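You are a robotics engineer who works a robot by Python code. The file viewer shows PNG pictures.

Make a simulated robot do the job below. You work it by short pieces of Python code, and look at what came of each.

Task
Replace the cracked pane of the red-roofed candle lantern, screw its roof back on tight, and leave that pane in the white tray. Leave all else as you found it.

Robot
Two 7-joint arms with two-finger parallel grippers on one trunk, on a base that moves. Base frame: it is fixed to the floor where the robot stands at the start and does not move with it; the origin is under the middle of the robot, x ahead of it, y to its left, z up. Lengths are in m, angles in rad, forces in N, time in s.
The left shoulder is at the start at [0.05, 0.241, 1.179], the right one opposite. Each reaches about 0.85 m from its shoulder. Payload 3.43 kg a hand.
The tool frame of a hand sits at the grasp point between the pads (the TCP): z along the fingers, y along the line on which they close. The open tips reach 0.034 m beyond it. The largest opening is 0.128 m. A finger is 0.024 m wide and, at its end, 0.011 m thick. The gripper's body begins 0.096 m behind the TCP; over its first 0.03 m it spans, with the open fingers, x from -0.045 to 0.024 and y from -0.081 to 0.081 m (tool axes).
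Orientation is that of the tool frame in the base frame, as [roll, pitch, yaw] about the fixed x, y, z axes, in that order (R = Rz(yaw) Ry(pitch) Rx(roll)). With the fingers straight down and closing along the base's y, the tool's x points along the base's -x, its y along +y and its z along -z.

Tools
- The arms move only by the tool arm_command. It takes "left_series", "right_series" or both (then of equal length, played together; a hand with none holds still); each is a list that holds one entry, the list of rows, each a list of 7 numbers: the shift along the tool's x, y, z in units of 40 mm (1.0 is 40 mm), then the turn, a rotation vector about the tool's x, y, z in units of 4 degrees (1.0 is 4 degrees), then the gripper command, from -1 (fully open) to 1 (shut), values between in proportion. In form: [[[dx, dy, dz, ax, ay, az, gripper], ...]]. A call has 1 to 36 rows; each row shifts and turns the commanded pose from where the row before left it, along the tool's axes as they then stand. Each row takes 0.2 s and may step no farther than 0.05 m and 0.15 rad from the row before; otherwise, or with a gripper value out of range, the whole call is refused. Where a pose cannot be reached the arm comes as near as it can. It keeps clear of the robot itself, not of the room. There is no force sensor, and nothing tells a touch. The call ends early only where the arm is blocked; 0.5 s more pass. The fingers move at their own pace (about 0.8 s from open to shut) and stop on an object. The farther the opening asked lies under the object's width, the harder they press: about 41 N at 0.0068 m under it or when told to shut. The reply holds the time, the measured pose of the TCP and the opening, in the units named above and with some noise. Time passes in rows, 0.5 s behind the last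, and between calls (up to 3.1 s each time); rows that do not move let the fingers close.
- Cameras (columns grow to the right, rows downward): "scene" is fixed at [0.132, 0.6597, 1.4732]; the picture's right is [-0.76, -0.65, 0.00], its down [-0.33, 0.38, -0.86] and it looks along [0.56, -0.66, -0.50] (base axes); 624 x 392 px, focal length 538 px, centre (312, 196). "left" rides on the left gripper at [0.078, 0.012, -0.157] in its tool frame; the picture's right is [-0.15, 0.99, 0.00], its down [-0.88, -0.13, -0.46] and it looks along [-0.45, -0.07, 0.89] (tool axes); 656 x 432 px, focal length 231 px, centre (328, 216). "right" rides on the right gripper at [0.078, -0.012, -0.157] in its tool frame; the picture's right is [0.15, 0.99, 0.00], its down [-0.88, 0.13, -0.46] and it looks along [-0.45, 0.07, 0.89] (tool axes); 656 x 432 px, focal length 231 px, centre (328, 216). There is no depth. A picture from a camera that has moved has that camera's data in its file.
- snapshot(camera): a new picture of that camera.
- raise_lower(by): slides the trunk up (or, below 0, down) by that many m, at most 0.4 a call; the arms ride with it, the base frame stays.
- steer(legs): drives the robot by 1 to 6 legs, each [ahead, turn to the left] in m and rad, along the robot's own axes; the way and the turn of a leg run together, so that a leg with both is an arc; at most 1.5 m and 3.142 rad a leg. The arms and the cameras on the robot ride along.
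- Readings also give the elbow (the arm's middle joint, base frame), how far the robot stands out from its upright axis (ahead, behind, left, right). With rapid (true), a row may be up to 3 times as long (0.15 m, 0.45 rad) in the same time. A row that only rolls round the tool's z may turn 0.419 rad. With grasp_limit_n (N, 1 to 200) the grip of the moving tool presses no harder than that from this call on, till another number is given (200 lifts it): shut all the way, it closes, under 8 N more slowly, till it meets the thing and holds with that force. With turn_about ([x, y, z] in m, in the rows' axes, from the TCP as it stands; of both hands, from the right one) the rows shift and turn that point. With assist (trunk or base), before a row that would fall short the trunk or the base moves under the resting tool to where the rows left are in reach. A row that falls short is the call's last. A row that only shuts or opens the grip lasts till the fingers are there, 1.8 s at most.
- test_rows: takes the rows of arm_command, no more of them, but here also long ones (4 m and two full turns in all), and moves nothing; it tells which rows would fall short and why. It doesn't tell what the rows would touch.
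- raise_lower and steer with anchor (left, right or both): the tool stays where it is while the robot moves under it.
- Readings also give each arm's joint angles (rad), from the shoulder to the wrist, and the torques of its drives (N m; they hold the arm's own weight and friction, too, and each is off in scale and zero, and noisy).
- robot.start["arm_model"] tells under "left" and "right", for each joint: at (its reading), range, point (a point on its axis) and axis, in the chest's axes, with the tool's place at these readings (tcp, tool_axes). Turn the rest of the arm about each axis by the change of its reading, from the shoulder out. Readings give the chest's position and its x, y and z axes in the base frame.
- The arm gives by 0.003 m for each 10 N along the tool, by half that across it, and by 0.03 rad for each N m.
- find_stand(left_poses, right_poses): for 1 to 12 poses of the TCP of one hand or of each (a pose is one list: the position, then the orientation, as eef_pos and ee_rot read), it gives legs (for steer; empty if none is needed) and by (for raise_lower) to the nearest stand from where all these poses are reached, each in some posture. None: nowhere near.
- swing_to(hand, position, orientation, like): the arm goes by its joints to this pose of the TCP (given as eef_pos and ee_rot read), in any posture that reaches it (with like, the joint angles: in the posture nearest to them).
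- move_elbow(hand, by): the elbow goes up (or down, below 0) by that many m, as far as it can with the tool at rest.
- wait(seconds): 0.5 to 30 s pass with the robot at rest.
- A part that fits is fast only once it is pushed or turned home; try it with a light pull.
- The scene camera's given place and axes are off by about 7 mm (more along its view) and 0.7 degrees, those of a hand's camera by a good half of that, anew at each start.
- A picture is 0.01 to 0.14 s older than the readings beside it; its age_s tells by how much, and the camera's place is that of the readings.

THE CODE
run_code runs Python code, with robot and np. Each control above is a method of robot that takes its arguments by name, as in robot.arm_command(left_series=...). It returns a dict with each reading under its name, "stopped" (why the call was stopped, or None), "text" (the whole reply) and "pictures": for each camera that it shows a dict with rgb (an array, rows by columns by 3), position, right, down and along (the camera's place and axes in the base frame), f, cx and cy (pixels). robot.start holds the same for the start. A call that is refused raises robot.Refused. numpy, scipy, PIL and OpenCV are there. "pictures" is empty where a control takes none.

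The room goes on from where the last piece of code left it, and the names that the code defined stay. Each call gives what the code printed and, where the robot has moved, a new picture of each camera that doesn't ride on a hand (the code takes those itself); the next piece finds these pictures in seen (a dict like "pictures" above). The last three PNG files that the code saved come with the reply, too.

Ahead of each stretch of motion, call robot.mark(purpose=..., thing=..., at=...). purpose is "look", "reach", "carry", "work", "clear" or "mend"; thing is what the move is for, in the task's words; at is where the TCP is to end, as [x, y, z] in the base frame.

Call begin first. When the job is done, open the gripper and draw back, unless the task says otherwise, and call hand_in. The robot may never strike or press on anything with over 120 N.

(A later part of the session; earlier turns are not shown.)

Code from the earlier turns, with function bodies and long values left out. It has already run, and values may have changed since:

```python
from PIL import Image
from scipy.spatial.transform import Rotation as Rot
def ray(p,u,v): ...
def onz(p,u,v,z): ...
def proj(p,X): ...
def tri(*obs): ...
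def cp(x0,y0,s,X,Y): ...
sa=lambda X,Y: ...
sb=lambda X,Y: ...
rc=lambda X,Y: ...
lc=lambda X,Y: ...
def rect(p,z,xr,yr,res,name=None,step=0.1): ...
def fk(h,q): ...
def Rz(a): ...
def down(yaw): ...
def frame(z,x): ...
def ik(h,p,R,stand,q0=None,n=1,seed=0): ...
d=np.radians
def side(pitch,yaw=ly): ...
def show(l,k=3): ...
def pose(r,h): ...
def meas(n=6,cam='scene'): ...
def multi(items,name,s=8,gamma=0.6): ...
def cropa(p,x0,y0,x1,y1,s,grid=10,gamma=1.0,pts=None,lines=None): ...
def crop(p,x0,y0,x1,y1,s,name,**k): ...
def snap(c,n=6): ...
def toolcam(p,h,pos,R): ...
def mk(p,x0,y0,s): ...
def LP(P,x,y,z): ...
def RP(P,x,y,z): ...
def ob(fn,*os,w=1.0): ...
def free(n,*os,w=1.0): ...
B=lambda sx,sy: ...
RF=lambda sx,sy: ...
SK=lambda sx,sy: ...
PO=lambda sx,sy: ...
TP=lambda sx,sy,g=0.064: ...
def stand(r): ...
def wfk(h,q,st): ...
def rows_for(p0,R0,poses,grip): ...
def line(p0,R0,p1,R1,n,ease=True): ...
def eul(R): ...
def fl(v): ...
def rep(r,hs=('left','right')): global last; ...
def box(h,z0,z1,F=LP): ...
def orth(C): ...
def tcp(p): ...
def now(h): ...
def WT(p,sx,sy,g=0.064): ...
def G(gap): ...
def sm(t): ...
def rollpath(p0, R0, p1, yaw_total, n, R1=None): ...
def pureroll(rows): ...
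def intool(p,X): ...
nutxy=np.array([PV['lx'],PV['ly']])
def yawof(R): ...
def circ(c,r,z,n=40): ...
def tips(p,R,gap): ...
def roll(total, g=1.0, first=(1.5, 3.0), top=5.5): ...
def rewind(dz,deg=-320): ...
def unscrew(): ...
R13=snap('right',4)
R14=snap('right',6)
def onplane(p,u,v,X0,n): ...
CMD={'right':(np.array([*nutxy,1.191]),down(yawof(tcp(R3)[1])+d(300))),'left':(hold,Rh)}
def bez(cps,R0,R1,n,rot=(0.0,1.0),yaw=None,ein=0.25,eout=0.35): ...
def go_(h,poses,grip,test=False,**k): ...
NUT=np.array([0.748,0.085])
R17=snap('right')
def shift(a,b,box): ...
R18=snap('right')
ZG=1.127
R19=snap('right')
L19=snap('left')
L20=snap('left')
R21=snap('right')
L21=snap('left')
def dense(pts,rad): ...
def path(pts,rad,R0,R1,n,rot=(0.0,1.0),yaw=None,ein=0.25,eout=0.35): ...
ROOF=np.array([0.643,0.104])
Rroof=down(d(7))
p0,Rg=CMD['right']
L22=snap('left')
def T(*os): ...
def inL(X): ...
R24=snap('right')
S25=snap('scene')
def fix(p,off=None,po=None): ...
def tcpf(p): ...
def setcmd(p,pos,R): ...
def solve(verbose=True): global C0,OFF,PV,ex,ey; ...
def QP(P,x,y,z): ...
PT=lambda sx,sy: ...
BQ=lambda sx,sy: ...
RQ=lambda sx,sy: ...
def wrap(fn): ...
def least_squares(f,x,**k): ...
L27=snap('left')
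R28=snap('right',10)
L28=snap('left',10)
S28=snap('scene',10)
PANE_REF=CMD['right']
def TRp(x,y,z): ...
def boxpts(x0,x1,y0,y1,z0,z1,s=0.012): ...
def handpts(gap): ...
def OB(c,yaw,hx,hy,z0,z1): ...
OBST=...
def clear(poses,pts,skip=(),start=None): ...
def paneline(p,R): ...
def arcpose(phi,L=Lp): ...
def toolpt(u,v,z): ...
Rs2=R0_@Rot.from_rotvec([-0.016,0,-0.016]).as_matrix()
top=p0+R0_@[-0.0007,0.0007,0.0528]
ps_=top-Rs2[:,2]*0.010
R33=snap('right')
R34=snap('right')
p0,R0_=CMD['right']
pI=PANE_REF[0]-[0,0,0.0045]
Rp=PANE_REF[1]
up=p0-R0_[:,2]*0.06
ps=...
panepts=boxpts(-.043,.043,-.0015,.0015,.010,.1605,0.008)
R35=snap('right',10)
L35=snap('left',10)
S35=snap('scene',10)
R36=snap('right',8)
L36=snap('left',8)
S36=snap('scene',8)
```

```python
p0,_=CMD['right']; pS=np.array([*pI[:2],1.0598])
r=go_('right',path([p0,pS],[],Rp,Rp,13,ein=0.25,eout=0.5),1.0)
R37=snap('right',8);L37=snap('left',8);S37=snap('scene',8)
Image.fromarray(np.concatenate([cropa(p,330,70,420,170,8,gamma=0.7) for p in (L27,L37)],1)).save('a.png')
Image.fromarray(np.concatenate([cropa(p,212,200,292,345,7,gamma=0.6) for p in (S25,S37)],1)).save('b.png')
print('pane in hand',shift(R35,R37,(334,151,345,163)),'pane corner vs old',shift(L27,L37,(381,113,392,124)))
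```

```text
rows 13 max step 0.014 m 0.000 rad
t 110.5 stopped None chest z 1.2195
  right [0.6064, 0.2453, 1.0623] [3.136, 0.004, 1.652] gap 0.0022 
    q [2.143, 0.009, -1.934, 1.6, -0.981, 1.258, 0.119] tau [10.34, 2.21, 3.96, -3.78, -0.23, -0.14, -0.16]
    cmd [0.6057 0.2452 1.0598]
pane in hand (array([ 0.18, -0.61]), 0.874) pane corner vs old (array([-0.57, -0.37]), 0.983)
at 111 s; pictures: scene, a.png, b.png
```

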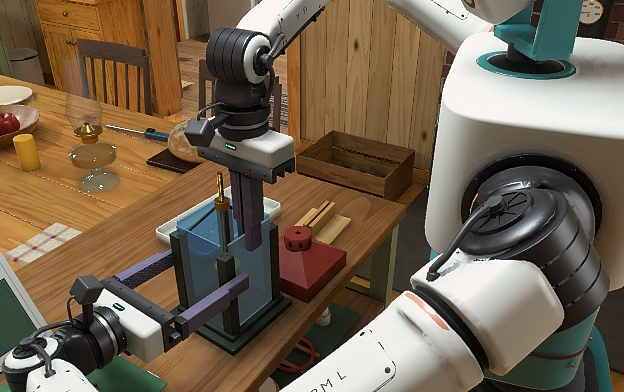

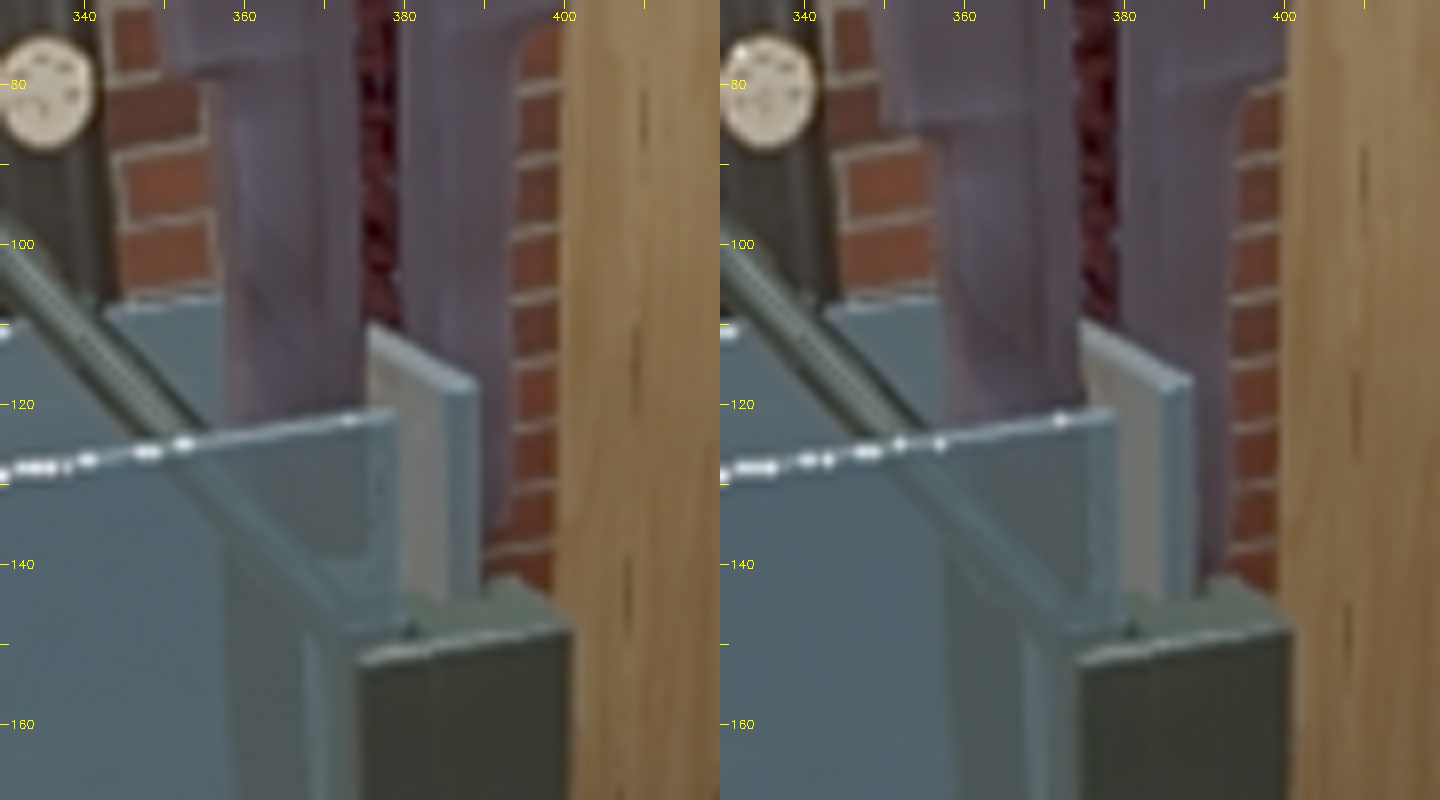

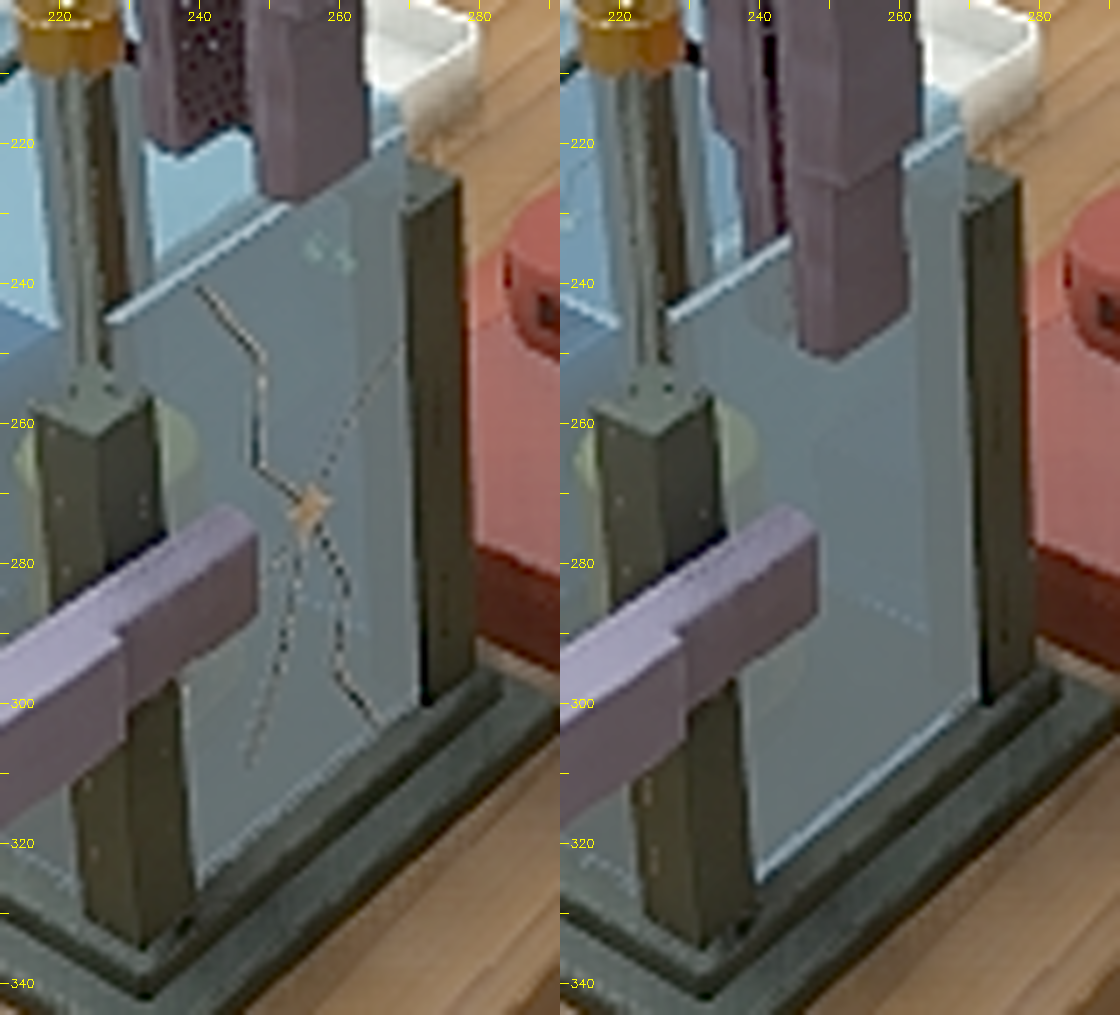

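```python
p1=np.array([*pI[:2],1.0615])
robot.mark(purpose='clear',thing='spare pane',at=fl([*pI[:2],1.12]))
r=go_('right',[(p1,Rp)]*2,[G(0.016)]*2)
pz=np.array([*ROOF,0.979])
ps=path([p1,[*pI[:2],1.15],[*ROOF,1.15],pz],[(0.045,0.06),(0.07,0.09)],Rp,Rroof,20,rot=(0.2,0.9),ein=0.22,eout=0.3)
gs=[G(0.016)]*7+[G(0.064)]*13
clear(ps[4:7],handpts(0.016),skip=('spare',)); clear(ps[7:],handpts(0.064),skip=('spare',))
robot.mark(purpose='reach',thing='roof of the lantern',at=fl(pz))
r=go_('right',ps,gs)
R38=snap('right',8);L38=snap('left',8);S38=snap('scene',8)
Image.fromarray(np.concatenate([cropa(p,250,90,420,250,4,gamma=0.8) for p in (R19,R24,R38)],1)).save('a.png')
Image.fromarray(np.concatenate([cropa(p,230,90,410,185,5,gamma=0.7) for p in (L22,L38)],1)).save('b.png')
print('roof vs left there',shift(R24,R38,(262,100,300,140)),shift(R24,R38,(385,118,412,142)),shift(R24,R38,(318,192,344,218)),'pane corner vs old',shift(L22,L38,(381,113,392,124)),shift(L22,L38,(362,100,374,112)))
```

```text
rows 2 max step 0.002 m 0.000 rad
t 111.3 stopped None chest z 1.2193
  right [0.6047, 0.2456, 1.0624] [3.136, 0.006, 1.652] gap 0.0164 
    q [2.142, 0.007, -1.936, 1.6, -0.981, 1.258, 0.119] tau [11.93, 3.42, 5.35, -2.99, -0.13, -0.25, -0.14]
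    cmd [0.6057 0.2452 1.0615]
{'lantern': (0.045, 0), 'hub': (0.012, 0), 'stud': (0.018, 1)}
{'lantern': (0.023, 12), 'hub': (0.037, 0), 'stud': (0.042, 0), 'roof': (0.013, 12), 'chim': (0.007, 10)}
rows 20 max step 0.023 m 0.144 rad
t 115.6 stopped None chest z 1.2173
  right [0.6428, 0.1021, 0.9795] [-3.141, 0.001, -3.017] gap 0.0635 
    q [1.871, 0.517, -1.904, 2.056, -1.419, 1.295, -1.41] tau [11.62, 0.23, 5.85, -0.76, -0.12, -0.16, -0.17]
    cmd [0.643 0.104 0.979]
roof vs left there (array([0.99, 0.2 ]), 0.99) (array([ 0.97, -0.17]), 0.996) (array([ 0.95, -0.09]), 0.981) pane corner vs old (array([-0.64,  0.19]), 0.985) (array([-0.64,  0.04]), 0.988)
at 116 s; pictures: scene, b.png
```

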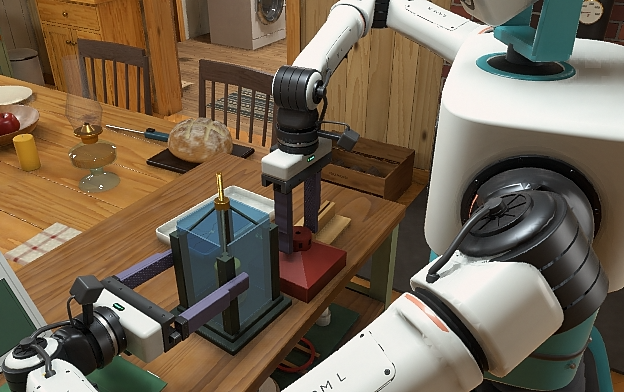

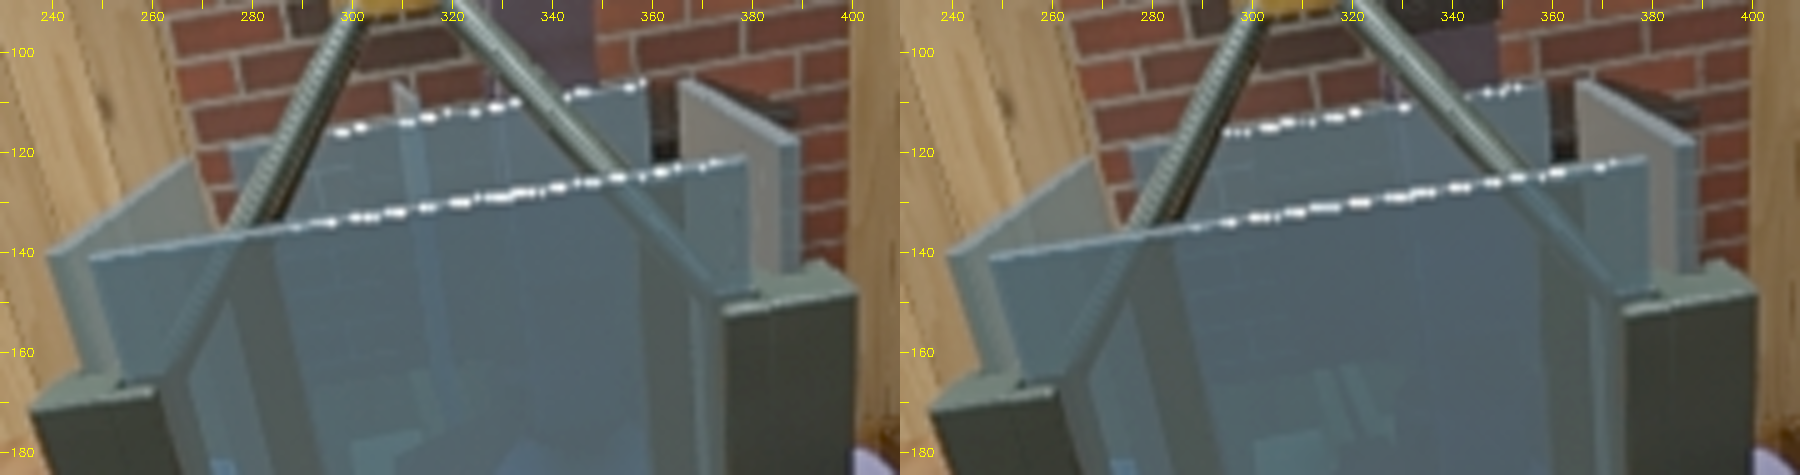

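```python
r=go_('right',[(pz,Rroof)],1.0,grasp_limit_n=200)
R39=snap('right',8)
pA=np.array([*nutxy,ZG+0.052])
ps=path([pz,[*ROOF,1.275],[*nutxy,1.275],pA],[(0.09,0.06),(0.05,0.033)],Rroof,Rg,23,rot=(0.35,0.65),ein=0.25,eout=0.3)
print([ (float(np.round(p[1]-nutxy[1],3)),float(np.round(p[2]-0.0996,3))) for p,R in ps])
robot.mark(purpose='carry',thing='roof of the lantern',at=fl([*nutxy,ZG]))
r=go_('right',ps,1.0)
R40=snap('right',8);L40=snap('left',8);S40=snap('scene',8)
def roofl(dz): return box(PV['rh'],PV['sz']+dz,PV['rz']+dz,F=QP)
crop(L40,180,0,440,190,5,'a.png',gamma=0.7,lines=roofl(0.052))
crop(S40,145,130,305,290,6,'b.png',gamma=0.8,lines=roofl(0.052))
Image.fromarray(np.concatenate([cropa(p,255,85,420,245,5,gamma=0.8) for p in (R21,R40)],1)).save('c.png')
```

```text
rows 1 max step 0.000 m 0.000 rad
t 116.9 stopped None chest z 1.2174
  right [0.6431, 0.1024, 0.9798] [3.141, 0.001, -3.017] gap 0.0462 
    q [1.871, 0.517, -1.902, 2.056, -1.419, 1.295, -1.41] tau [12.06, -0.51, 5.97, -1.45, -0.01, -0.11, -0.22]
    cmd [0.643 0.104 0.979]
[(-0.146, 0.887), (-0.146, 0.898), (-0.146, 0.914), (-0.146, 0.933), (-0.146, 0.956), (-0.146, 0.983), (-0.146, 1.011), (-0.146, 1.04), (-0.146, 1.068), (-0.146, 1.096), (-0.142, 1.124), (-0.133, 1.15), (-0.113, 1.169), (-0.086, 1.175), (-0.058, 1.175), (-0.03, 1.174), (-0.007, 1.162), (0.0, 1.141), (0.0, 1.122), (0.0, 1.106), (0.0, 1.093), (0.0, 1.085), (0.0, 1.079)]
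rows 23 max step 0.028 m 0.008 rad
t 121.8 stopped None chest z 1.2184
  right [0.6545, 0.2498, 1.1796] [3.141, 0.002, -3.057] gap 0.0462 
    q [2.117, 0.044, -1.669, 1.281, -1.03, 1.658, -1.611] tau [14.32, 3.31, 5.93, -3.58, -0.11, -0.06, -0.16]
    cmd [0.6545 0.2499 1.179 ]
at 122 s; pictures: scene, a.png, b.png, c.png
```

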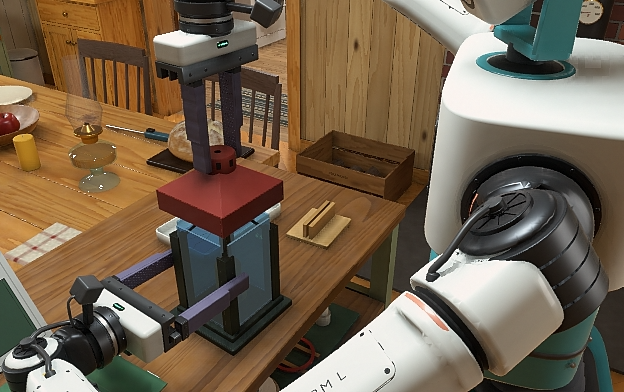

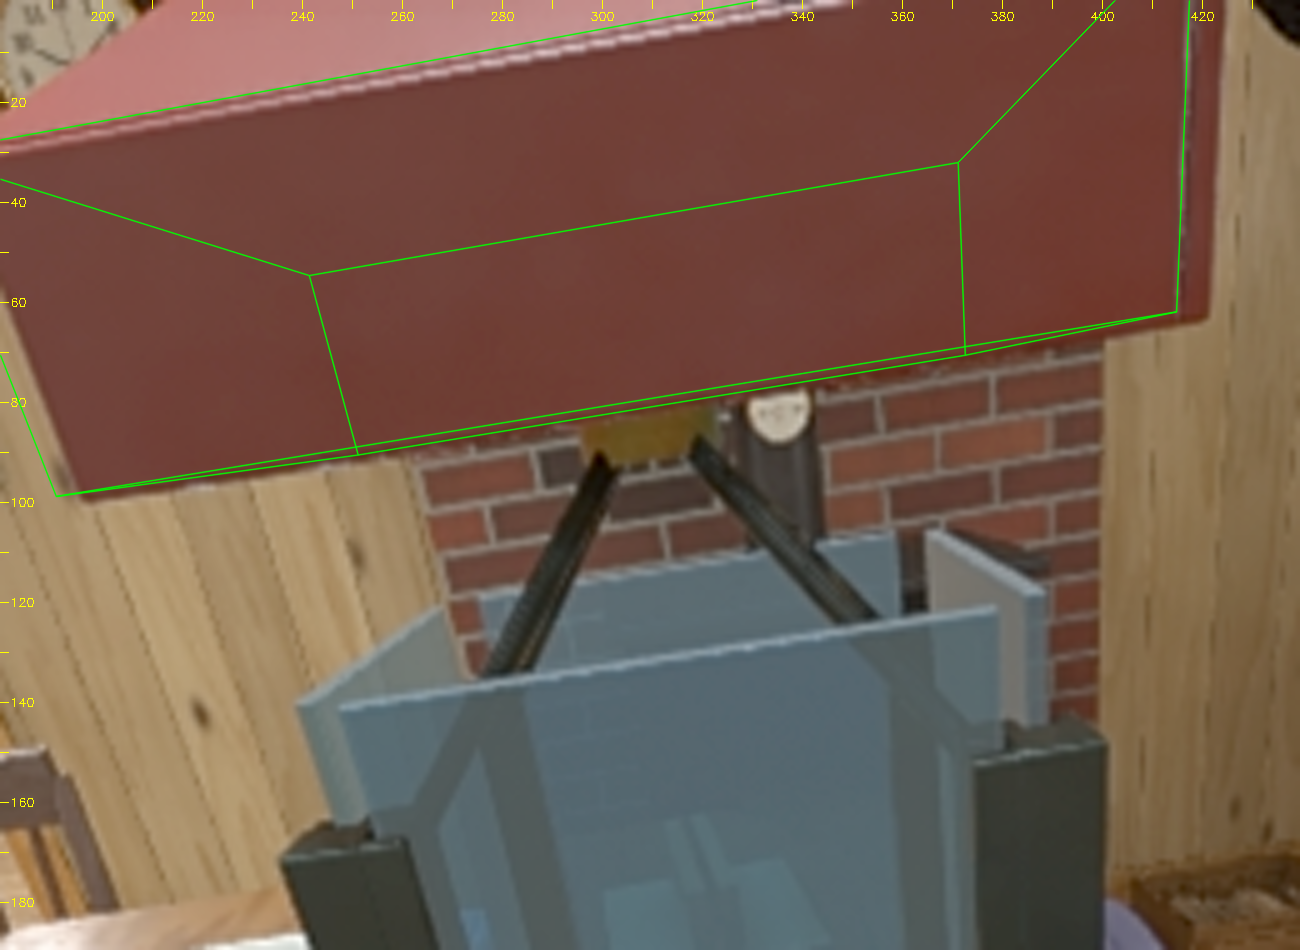

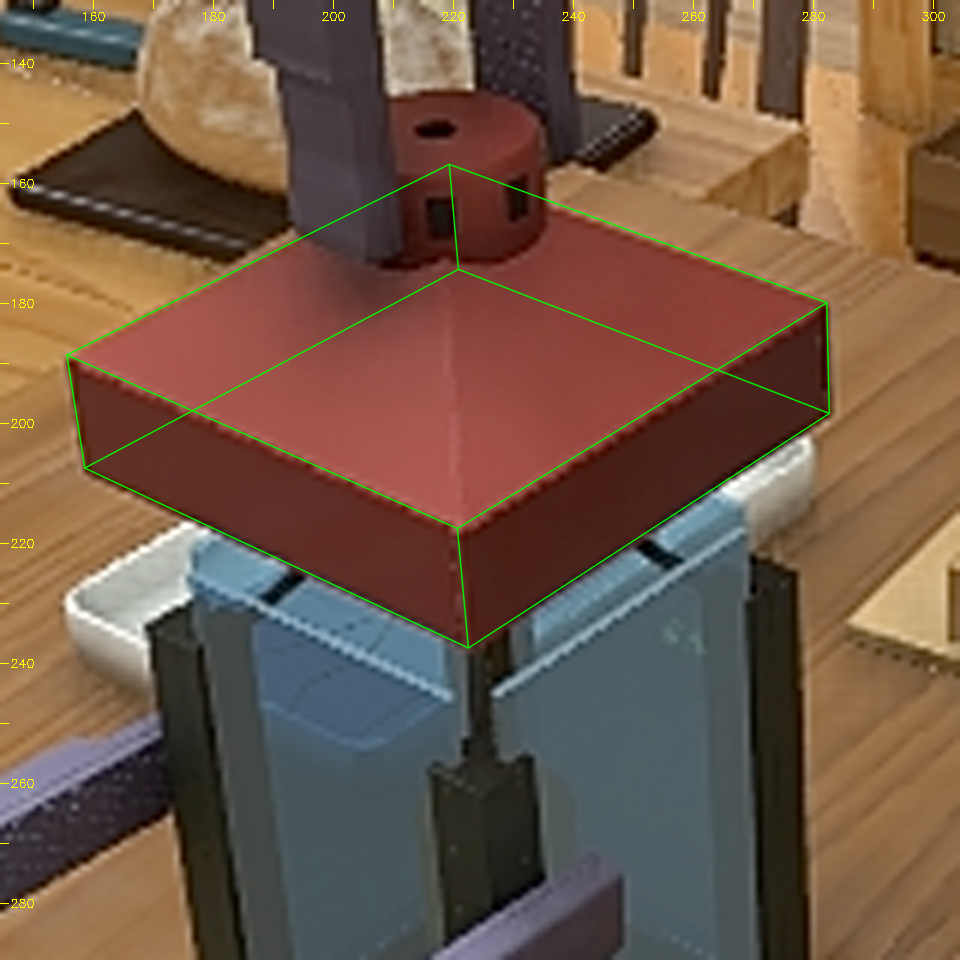

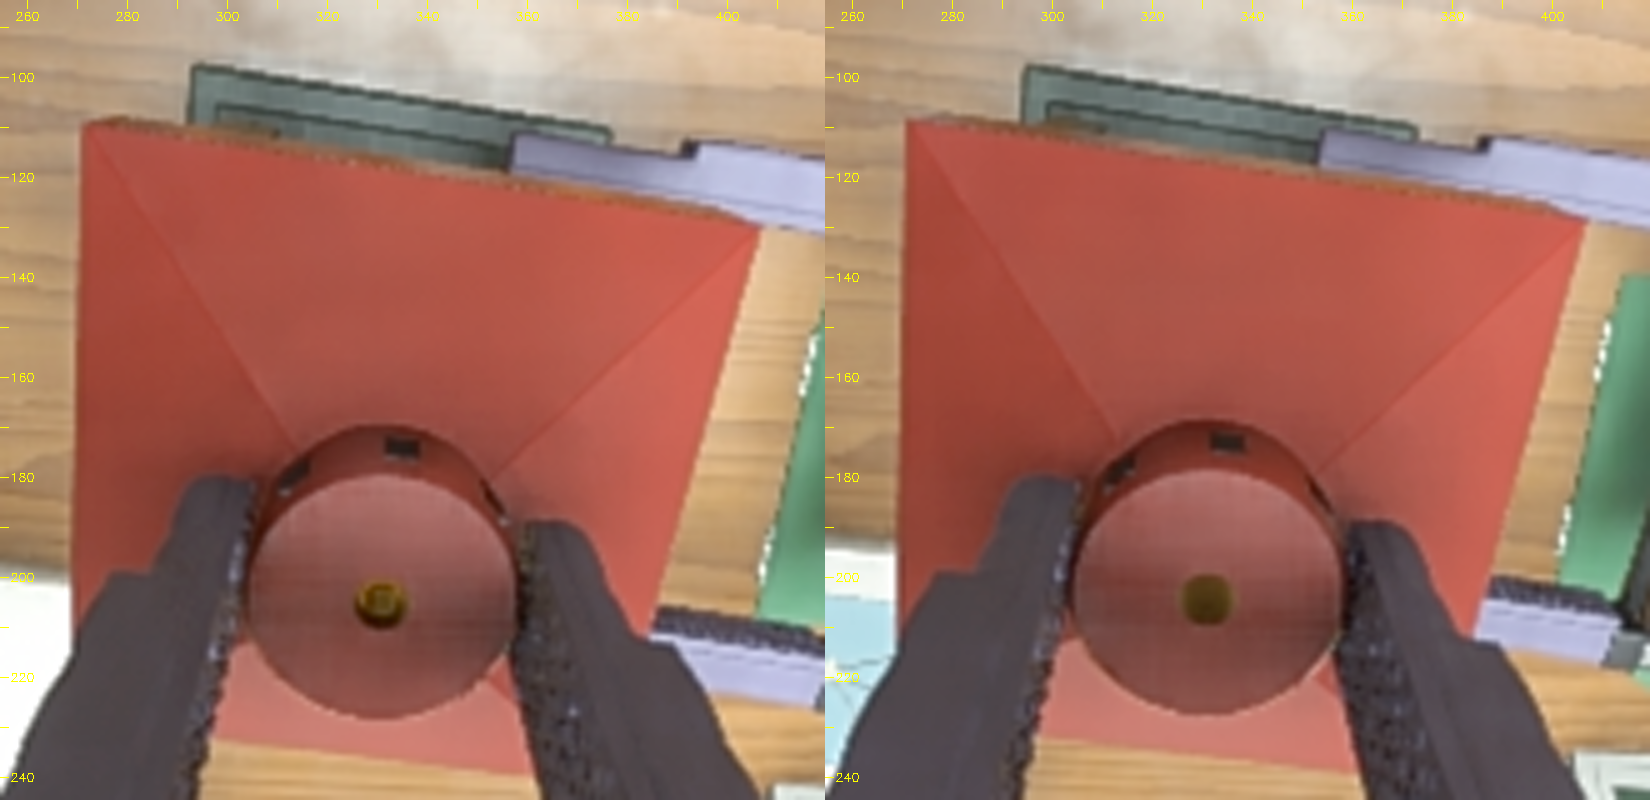

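```python
LF=fix(L22)
def useLF(p):
    q=dict(LF); q['rgb']=p['rgb']; return q
print('left cam drift',shift(L22,L40,(368,138,405,160)),shift(L21,L40,(392,142,405,160)))
ex=Rz(PV['lyaw'])@[1,0,0]; ey=Rz(PV['lyaw'])@[0,1,0]; C0=QP(PV,0,0,0)
def inQ(X): return Rz(-PV['lyaw'])@(np.array(X)-C0)
l40=mk(L40,180,0,5); l21=mk(L21,200,0,4)
for nme,qs in [('now',[l40(81,503),l40(1210,320)]),('lift 24',[l21(61,609),l21(863,491)]),('seated',[l21(110,742),l21(854,642)])]:
    X=[inQ(onplane(LF,q[1],q[2],C0+ey*PV['rh'],ey)) for q in qs]; print(nme,X,'centre x',(X[0][0]+X[1][0])/2,'width',X[0][0]-X[1][0])
s40=mk(S40,145,130,6)
print('hole in scene',inQ(onz(fix(S40),*s40(436,129)[1:],PV['cz']+0.052)),'corners',[inQ(onz(fix(S40),*s40(*q)[1:],PV['rz']+0.052)) for q in [(66,356),(455,529),(828,301)]])
print('roof in hand',shift(R21,R40,(318,192,344,218)),shift(R21,R40,(262,102,290,135)),shift(R21,R40,(385,125,412,150)))
```

```text
left cam drift (array([-0.16, -0.35]), 0.587) (array([0.11, 0.01]), 0.974)
now [array([0.0608, 0.0615, 1.0797]), array([-0.0639,  0.0615,  1.0796])] centre x -0.0015719034422013063 width 0.12472103246145924
lift 24 [array([0.0613, 0.0615, 1.0506]), array([-0.0621,  0.0615,  1.0505])] centre x -0.0004052750966350091 width 0.1234779718006373
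seated [array([0.0618, 0.0615, 1.0282]), array([-0.0619,  0.0615,  1.0275])] centre x -5.703617161456273e-05 width 0.12364209063115261
hole in scene [-0.0008  0.0005  1.1618] corners [array([0.0613, 0.062 , 1.1104]), array([-0.0612,  0.062 ,  1.1104]), array([-0.0613, -0.0623,  1.1104])]
roof in hand (array([ 0.32, -1.42]), 0.926) (array([-0.26, -0.59]), 0.977) (array([-0.03, -1.04]), 0.984)
at 122 s; pictures: none, as the robot has not moved
```

```python
cxy=nutxy+(ex*0.001-ey*0.0006)[:2]
ps=[(np.array([*cxy,ZG+z]),Rg) for z in (0.048,0.043,0.037,0.031,0.025,0.020,0.016,0.014)]
r=go_('right',ps,1.0)
R41=snap('right',8);L41=snap('left',8)
Image.fromarray(np.concatenate([cropa(useLF(L41),190,20,430,200,4,gamma=0.7,lines=roofl(0.014)),cropa(R41,255,85,420,229,5,gamma=0.8)],1)).save('a.png')
print('roof in hand',shift(R40,R41,(262,102,290,135)),shift(R40,R41,(385,125,412,150)))
```

```text
rows 8 max step 0.006 m 0.000 rad
t 123.7 stopped None chest z 1.2184
  right [0.6551, 0.2497, 1.142] [3.14, 0.002, -3.057] gap 0.0462 
    q [2.059, 0.066, -1.7, 1.363, -1.077, 1.585, -1.576] tau [13.39, 2.72, 5.51, -3.05, -0.09, -0.12, -0.16]
    cmd [0.6555 0.2494 1.141 ]
roof in hand (array([ 0.01, -0.03]), 0.981) (array([ 0.09, -0.01]), 0.97)
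at 124 s; pictures: scene, a.png
```

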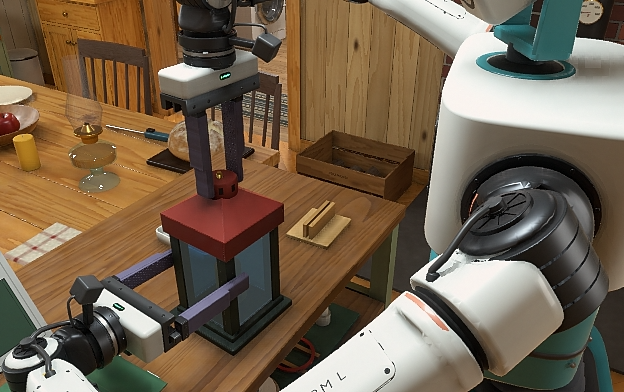

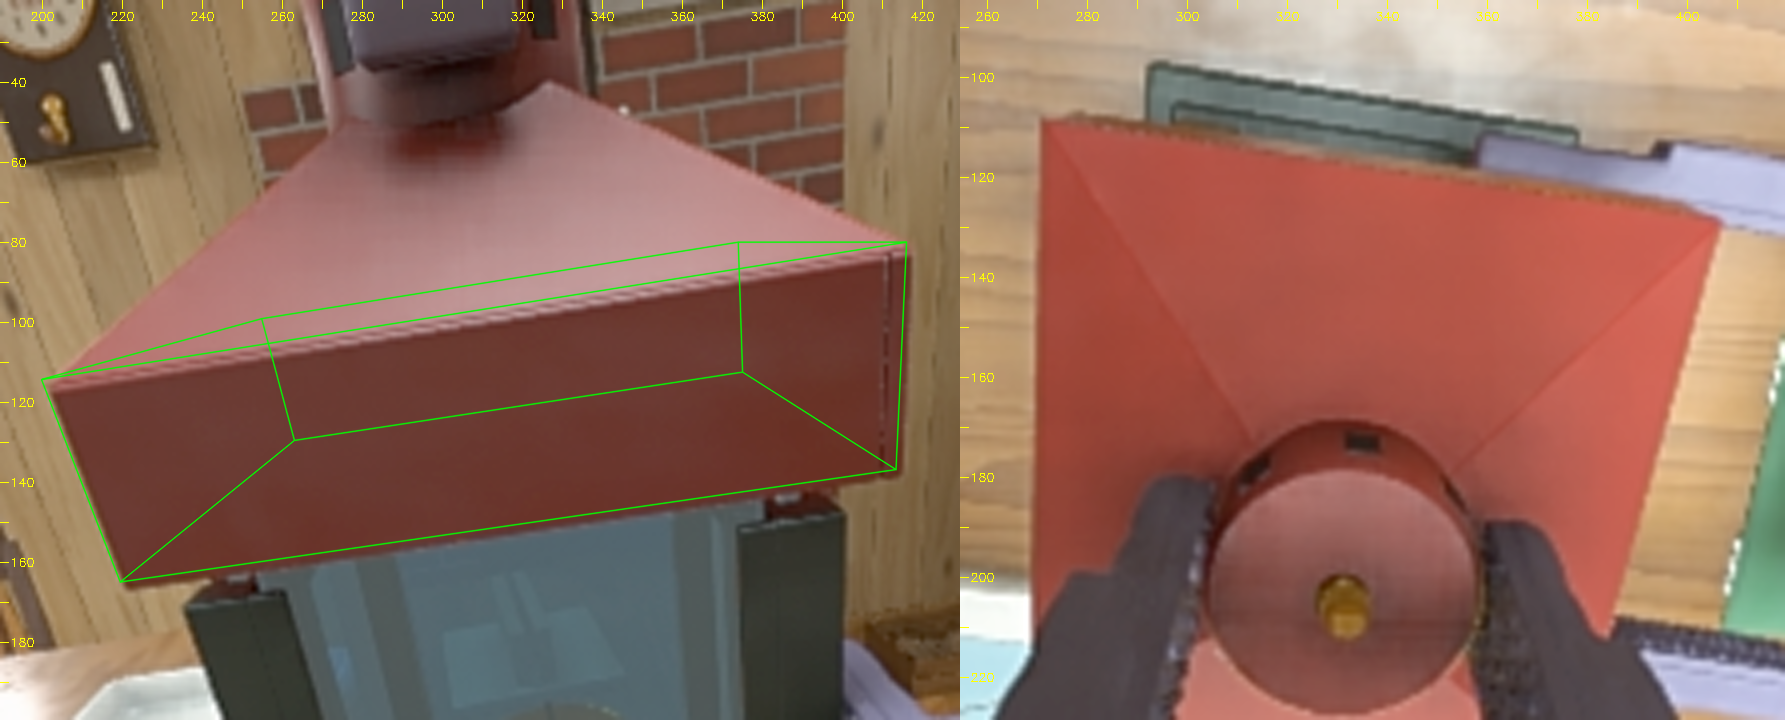

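```python
r=go_('right',line(*CMD['right'],[*cxy,ZG-0.0015],Rg,5),1.0)
R42=snap('right',8);L42=snap('left',8)
Image.fromarray(np.concatenate([cropa(p,190,20,430,200,4,gamma=0.7) for p in (L20,L42)],1)).save('a.png')
print('roof vs seated',shift(L20,L42,(200,125,235,190)),shift(L20,L42,(395,95,425,165)))
```

```text
rows 5 max step 0.004 m 0.000 rad
t 124.9 stopped None chest z 1.2185
  right [0.6549, 0.249, 1.1285] [3.139, 0.002, -3.057] gap 0.0462 
    q [2.04, 0.07, -1.71, 1.386, -1.094, 1.56, -1.564] tau [11.35, 1.39, 4.16, -2.77, -0.22, -0.24, -0.18]
    cmd [0.6555 0.2494 1.1255]
roof vs seated (array([ 1.21, -0.51]), 0.986) (array([ 0.2 , -1.06]), 0.992)
at 125 s; pictures: scene, a.png
```

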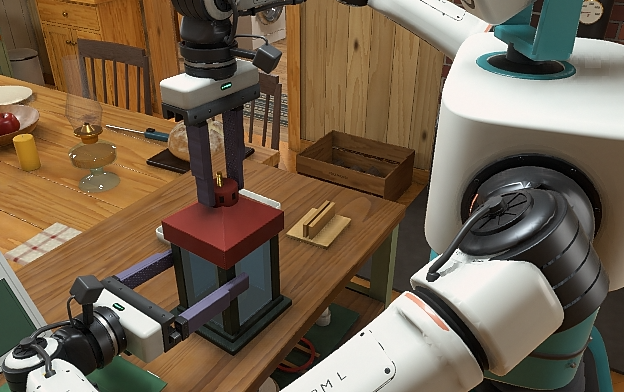

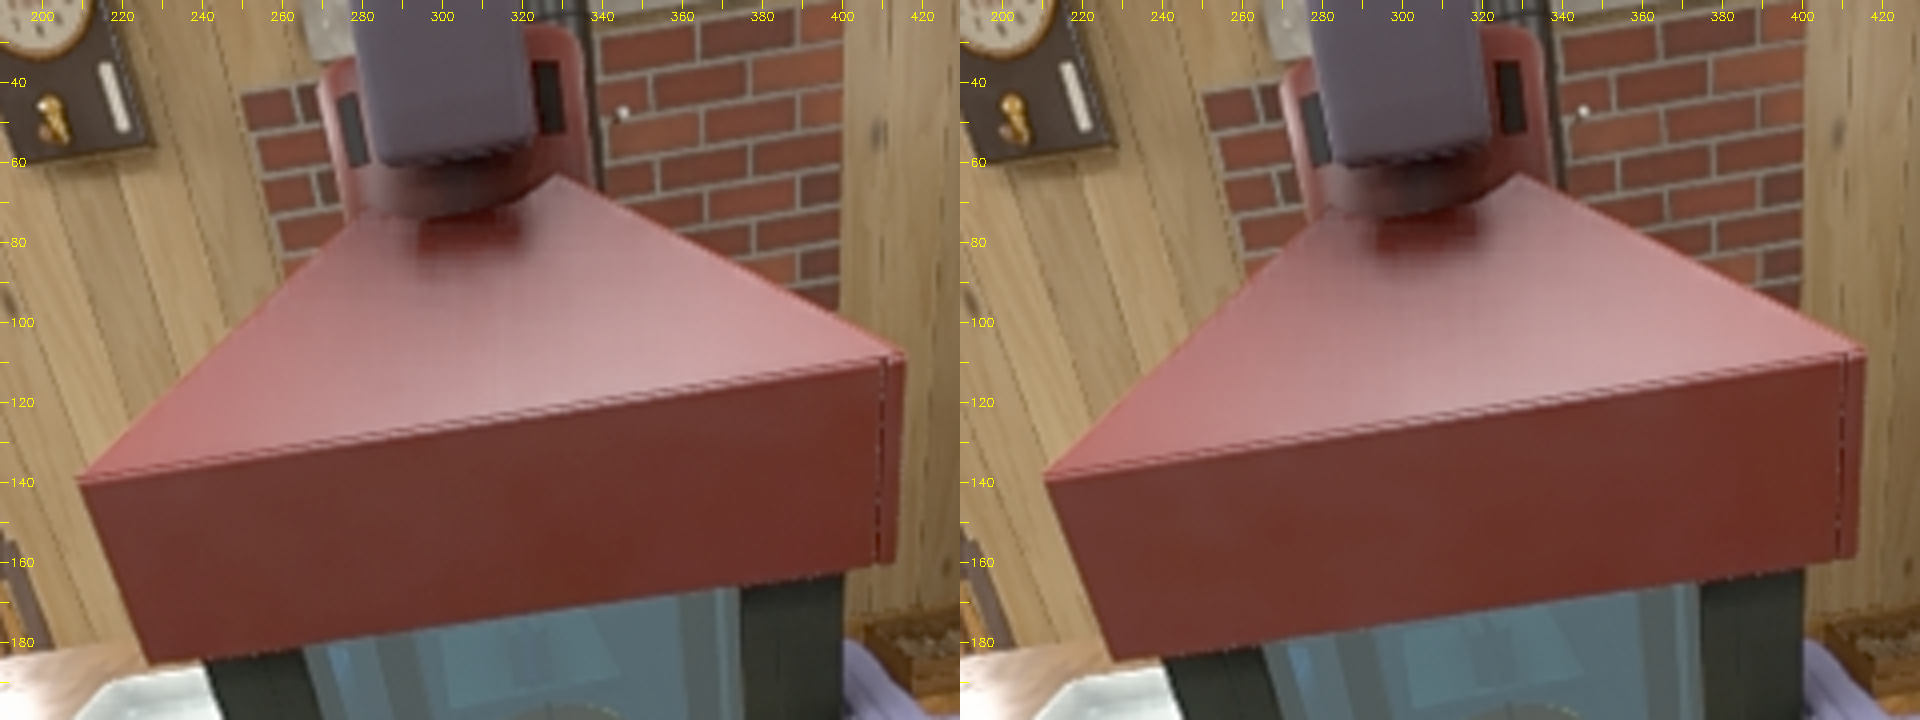

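```python
p1=np.array([*cxy,ZG+0.0005])
robot.mark(purpose='clear',thing='roof of the lantern',at=fl([*cxy,1.19]))
r=go_('right',[(p1,Rg)]*2,[G(0.062)]*2)
OBST['roofon']=OB(nutxy,PV['lyaw'],.062,.062,1.027,1.06); OBST['chimon']=OB(nutxy,0,.023,.023,1.06,1.11)
pN=np.array([*NUT,0.9195]); RN=down(d(10))
ps=bez([p1,[*nutxy,1.19],[*nutxy,1.26],[*NUT,1.22],[*NUT,1.10],pN],Rg,RN,17,rot=(0.2,0.8),eout=0.45)
clear(ps,handpts(0.056),skip=('spare','roof','chim'))
robot.mark(purpose='reach',thing='roof nut of the lantern',at=fl(pN))
r=go_('right',ps,[G(0.062)]*6+[G(0.05)]*11)
R43=snap('right',8);L43=snap('left',8)
Image.fromarray(np.concatenate([cropa(p,270,150,390,250,6,gamma=0.8) for p in (R18,R43)],1)).save('a.png')
print('nut vs left there',shift(R18,R43,(308,178,354,226)),'roof vs first',shift(L19,L43,(200,125,235,190)),shift(L19,L43,(395,95,425,165)))
```

```text
rows 2 max step 0.002 m 0.000 rad
t 125.8 stopped None chest z 1.2184
  right [0.6557, 0.2486, 1.1282] [3.14, 0.004, -3.057] gap 0.0622 
    q [2.04, 0.07, -1.71, 1.386, -1.094, 1.56, -1.564] tau [13.86, 2.85, 5.67, -2.93, -0.12, -0.09, -0.17]
    cmd [0.6555 0.2494 1.1275]
{'table': (0.004, 16), 'lantern': (0.037, 13), 'hub': (0.017, 0), 'stud': (0.019, 2), 'nut': (0.009, 14), 'rim-x': (0.021, 16), 'roofon': (0.03, 13), 'chimon': (0.003, 0)}
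rows 17 max step 0.038 m 0.012 rad
t 129.5 stopped None chest z 1.2197
  right [0.7504, 0.0852, 0.921] [-3.135, 0.003, -2.967] gap 0.0503 
    q [1.705, 0.581, -1.948, 1.738, -1.51, 1.258, -1.808] tau [13.15, -0.52, 6.1, -0.81, -0.22, -0.21, -0.1]
    cmd [0.748  0.085  0.9195]
nut vs left there (array([ 0.31, -3.01]), 0.975) roof vs first (array([ 0.86, -0.11]), 0.989) (array([ 0.36, -0.27]), 0.985)
at 130 s; pictures: scene, a.png
```

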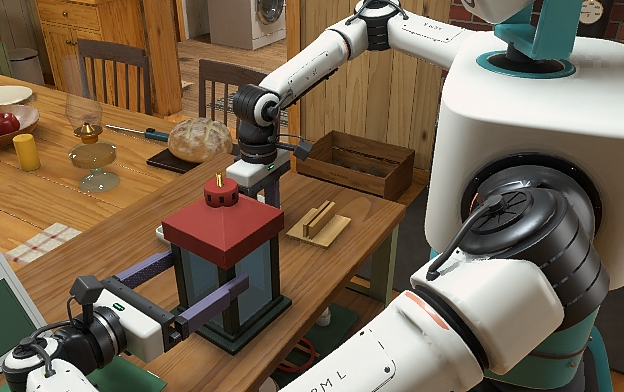

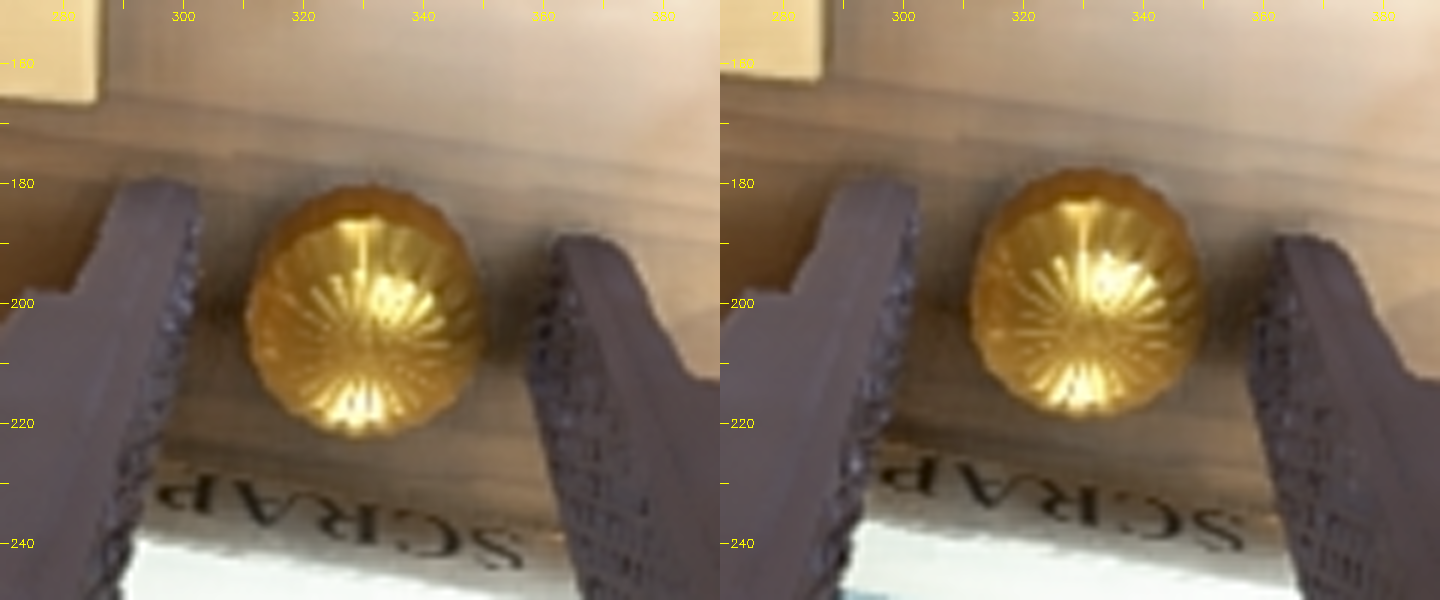

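```python
pN2=pN+RN@[0.002,0,0.0007]
r=go_('right',[(pN2,RN)]*3,[G(0.042),G(0.042),1.0])
R44=snap('right',8)
Image.fromarray(np.concatenate([cropa(p,290,160,370,240,7,gamma=0.8) for p in (R13,R17,R44)],1)).save('a.png')
print('nut in hand vs before',shift(R17,R44,(315,178,347,224)))
```

```text
rows 3 max step 0.002 m 0.000 rad
t 130.8 stopped None chest z 1.2197
  right [0.7473, 0.0842, 0.9193] [-3.135, 0.005, -2.967] gap 0.0303 
    q [1.705, 0.585, -1.95, 1.751, -1.515, 1.257, -1.799] tau [12.99, -0.48, 6.25, -0.83, -0.03, -0.09, -0.2]
    cmd [0.746  0.0847 0.9188]
nut in hand vs before (array([-0.13,  0.8 ]), 0.974)
at 131 s; pictures: scene, a.png
```

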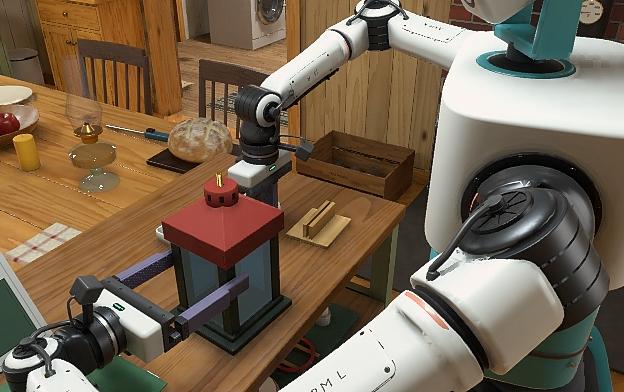

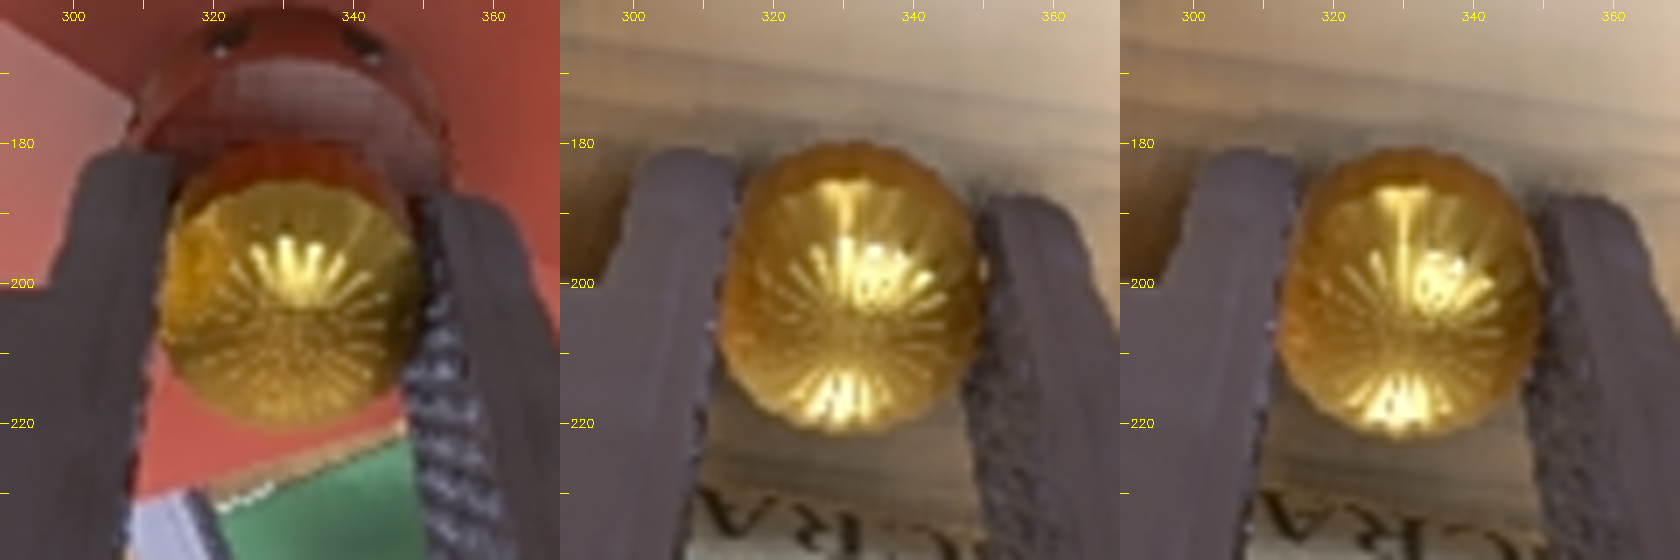

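```python
Rn=down(d(66.6)); pn=np.array([*nutxy,1.175])
ps=bez([pN2,[*NUT,1.10],[*NUT,1.22],[0.67,0.22,1.25],[*nutxy,1.215],pn],RN,Rn,18,rot=(0.3,0.9),eout=0.4)
nutpts=boxpts(-.016,.016,-.016,.016,0.012,0.0405,0.008)
clear(ps,np.concatenate([handpts(0.03),nutpts]),skip=('spare','roof','chim','nut','table'))
robot.mark(purpose='carry',thing='roof nut of the lantern',at=fl([*nutxy,1.156]))
r=go_('right',ps,1.0)
R45=snap('right',8);L45=snap('left',8);S45=snap('scene',8)
Image.fromarray(np.concatenate([cropa(p,280,140,380,240,6,gamma=0.8) for p in (R13,R45,R14)],1)).save('a.png')
Image.fromarray(np.concatenate([cropa(L45,250,0,350,80,8,gamma=0.7),cropa(S45,180,130,260,210,8,gamma=0.7)],1)).save('b.png')
```

```text
{'lantern': (0.037, 2), 'hub': (0.048, 17), 'stud': (0.004, 17), 'rim-x': (0.021, 1), 'roofon': (0.03, 2), 'chimon': (0.025, 17)}
rows 18 max step 0.034 m 0.114 rad
t 134.9 stopped None chest z 1.2176
  right [0.6521, 0.2506, 1.1733] [3.139, -0.002, -1.976] gap 0.0303 
    q [2.039, 0.051, -1.567, 1.293, -1.124, 1.717, -2.648] tau [13.41, 3.02, 5.58, -2.81, -0.14, -0.17, -0.18]
    cmd [0.6545 0.2499 1.175 ]
at 135 s; pictures: scene, a.png, b.png
```

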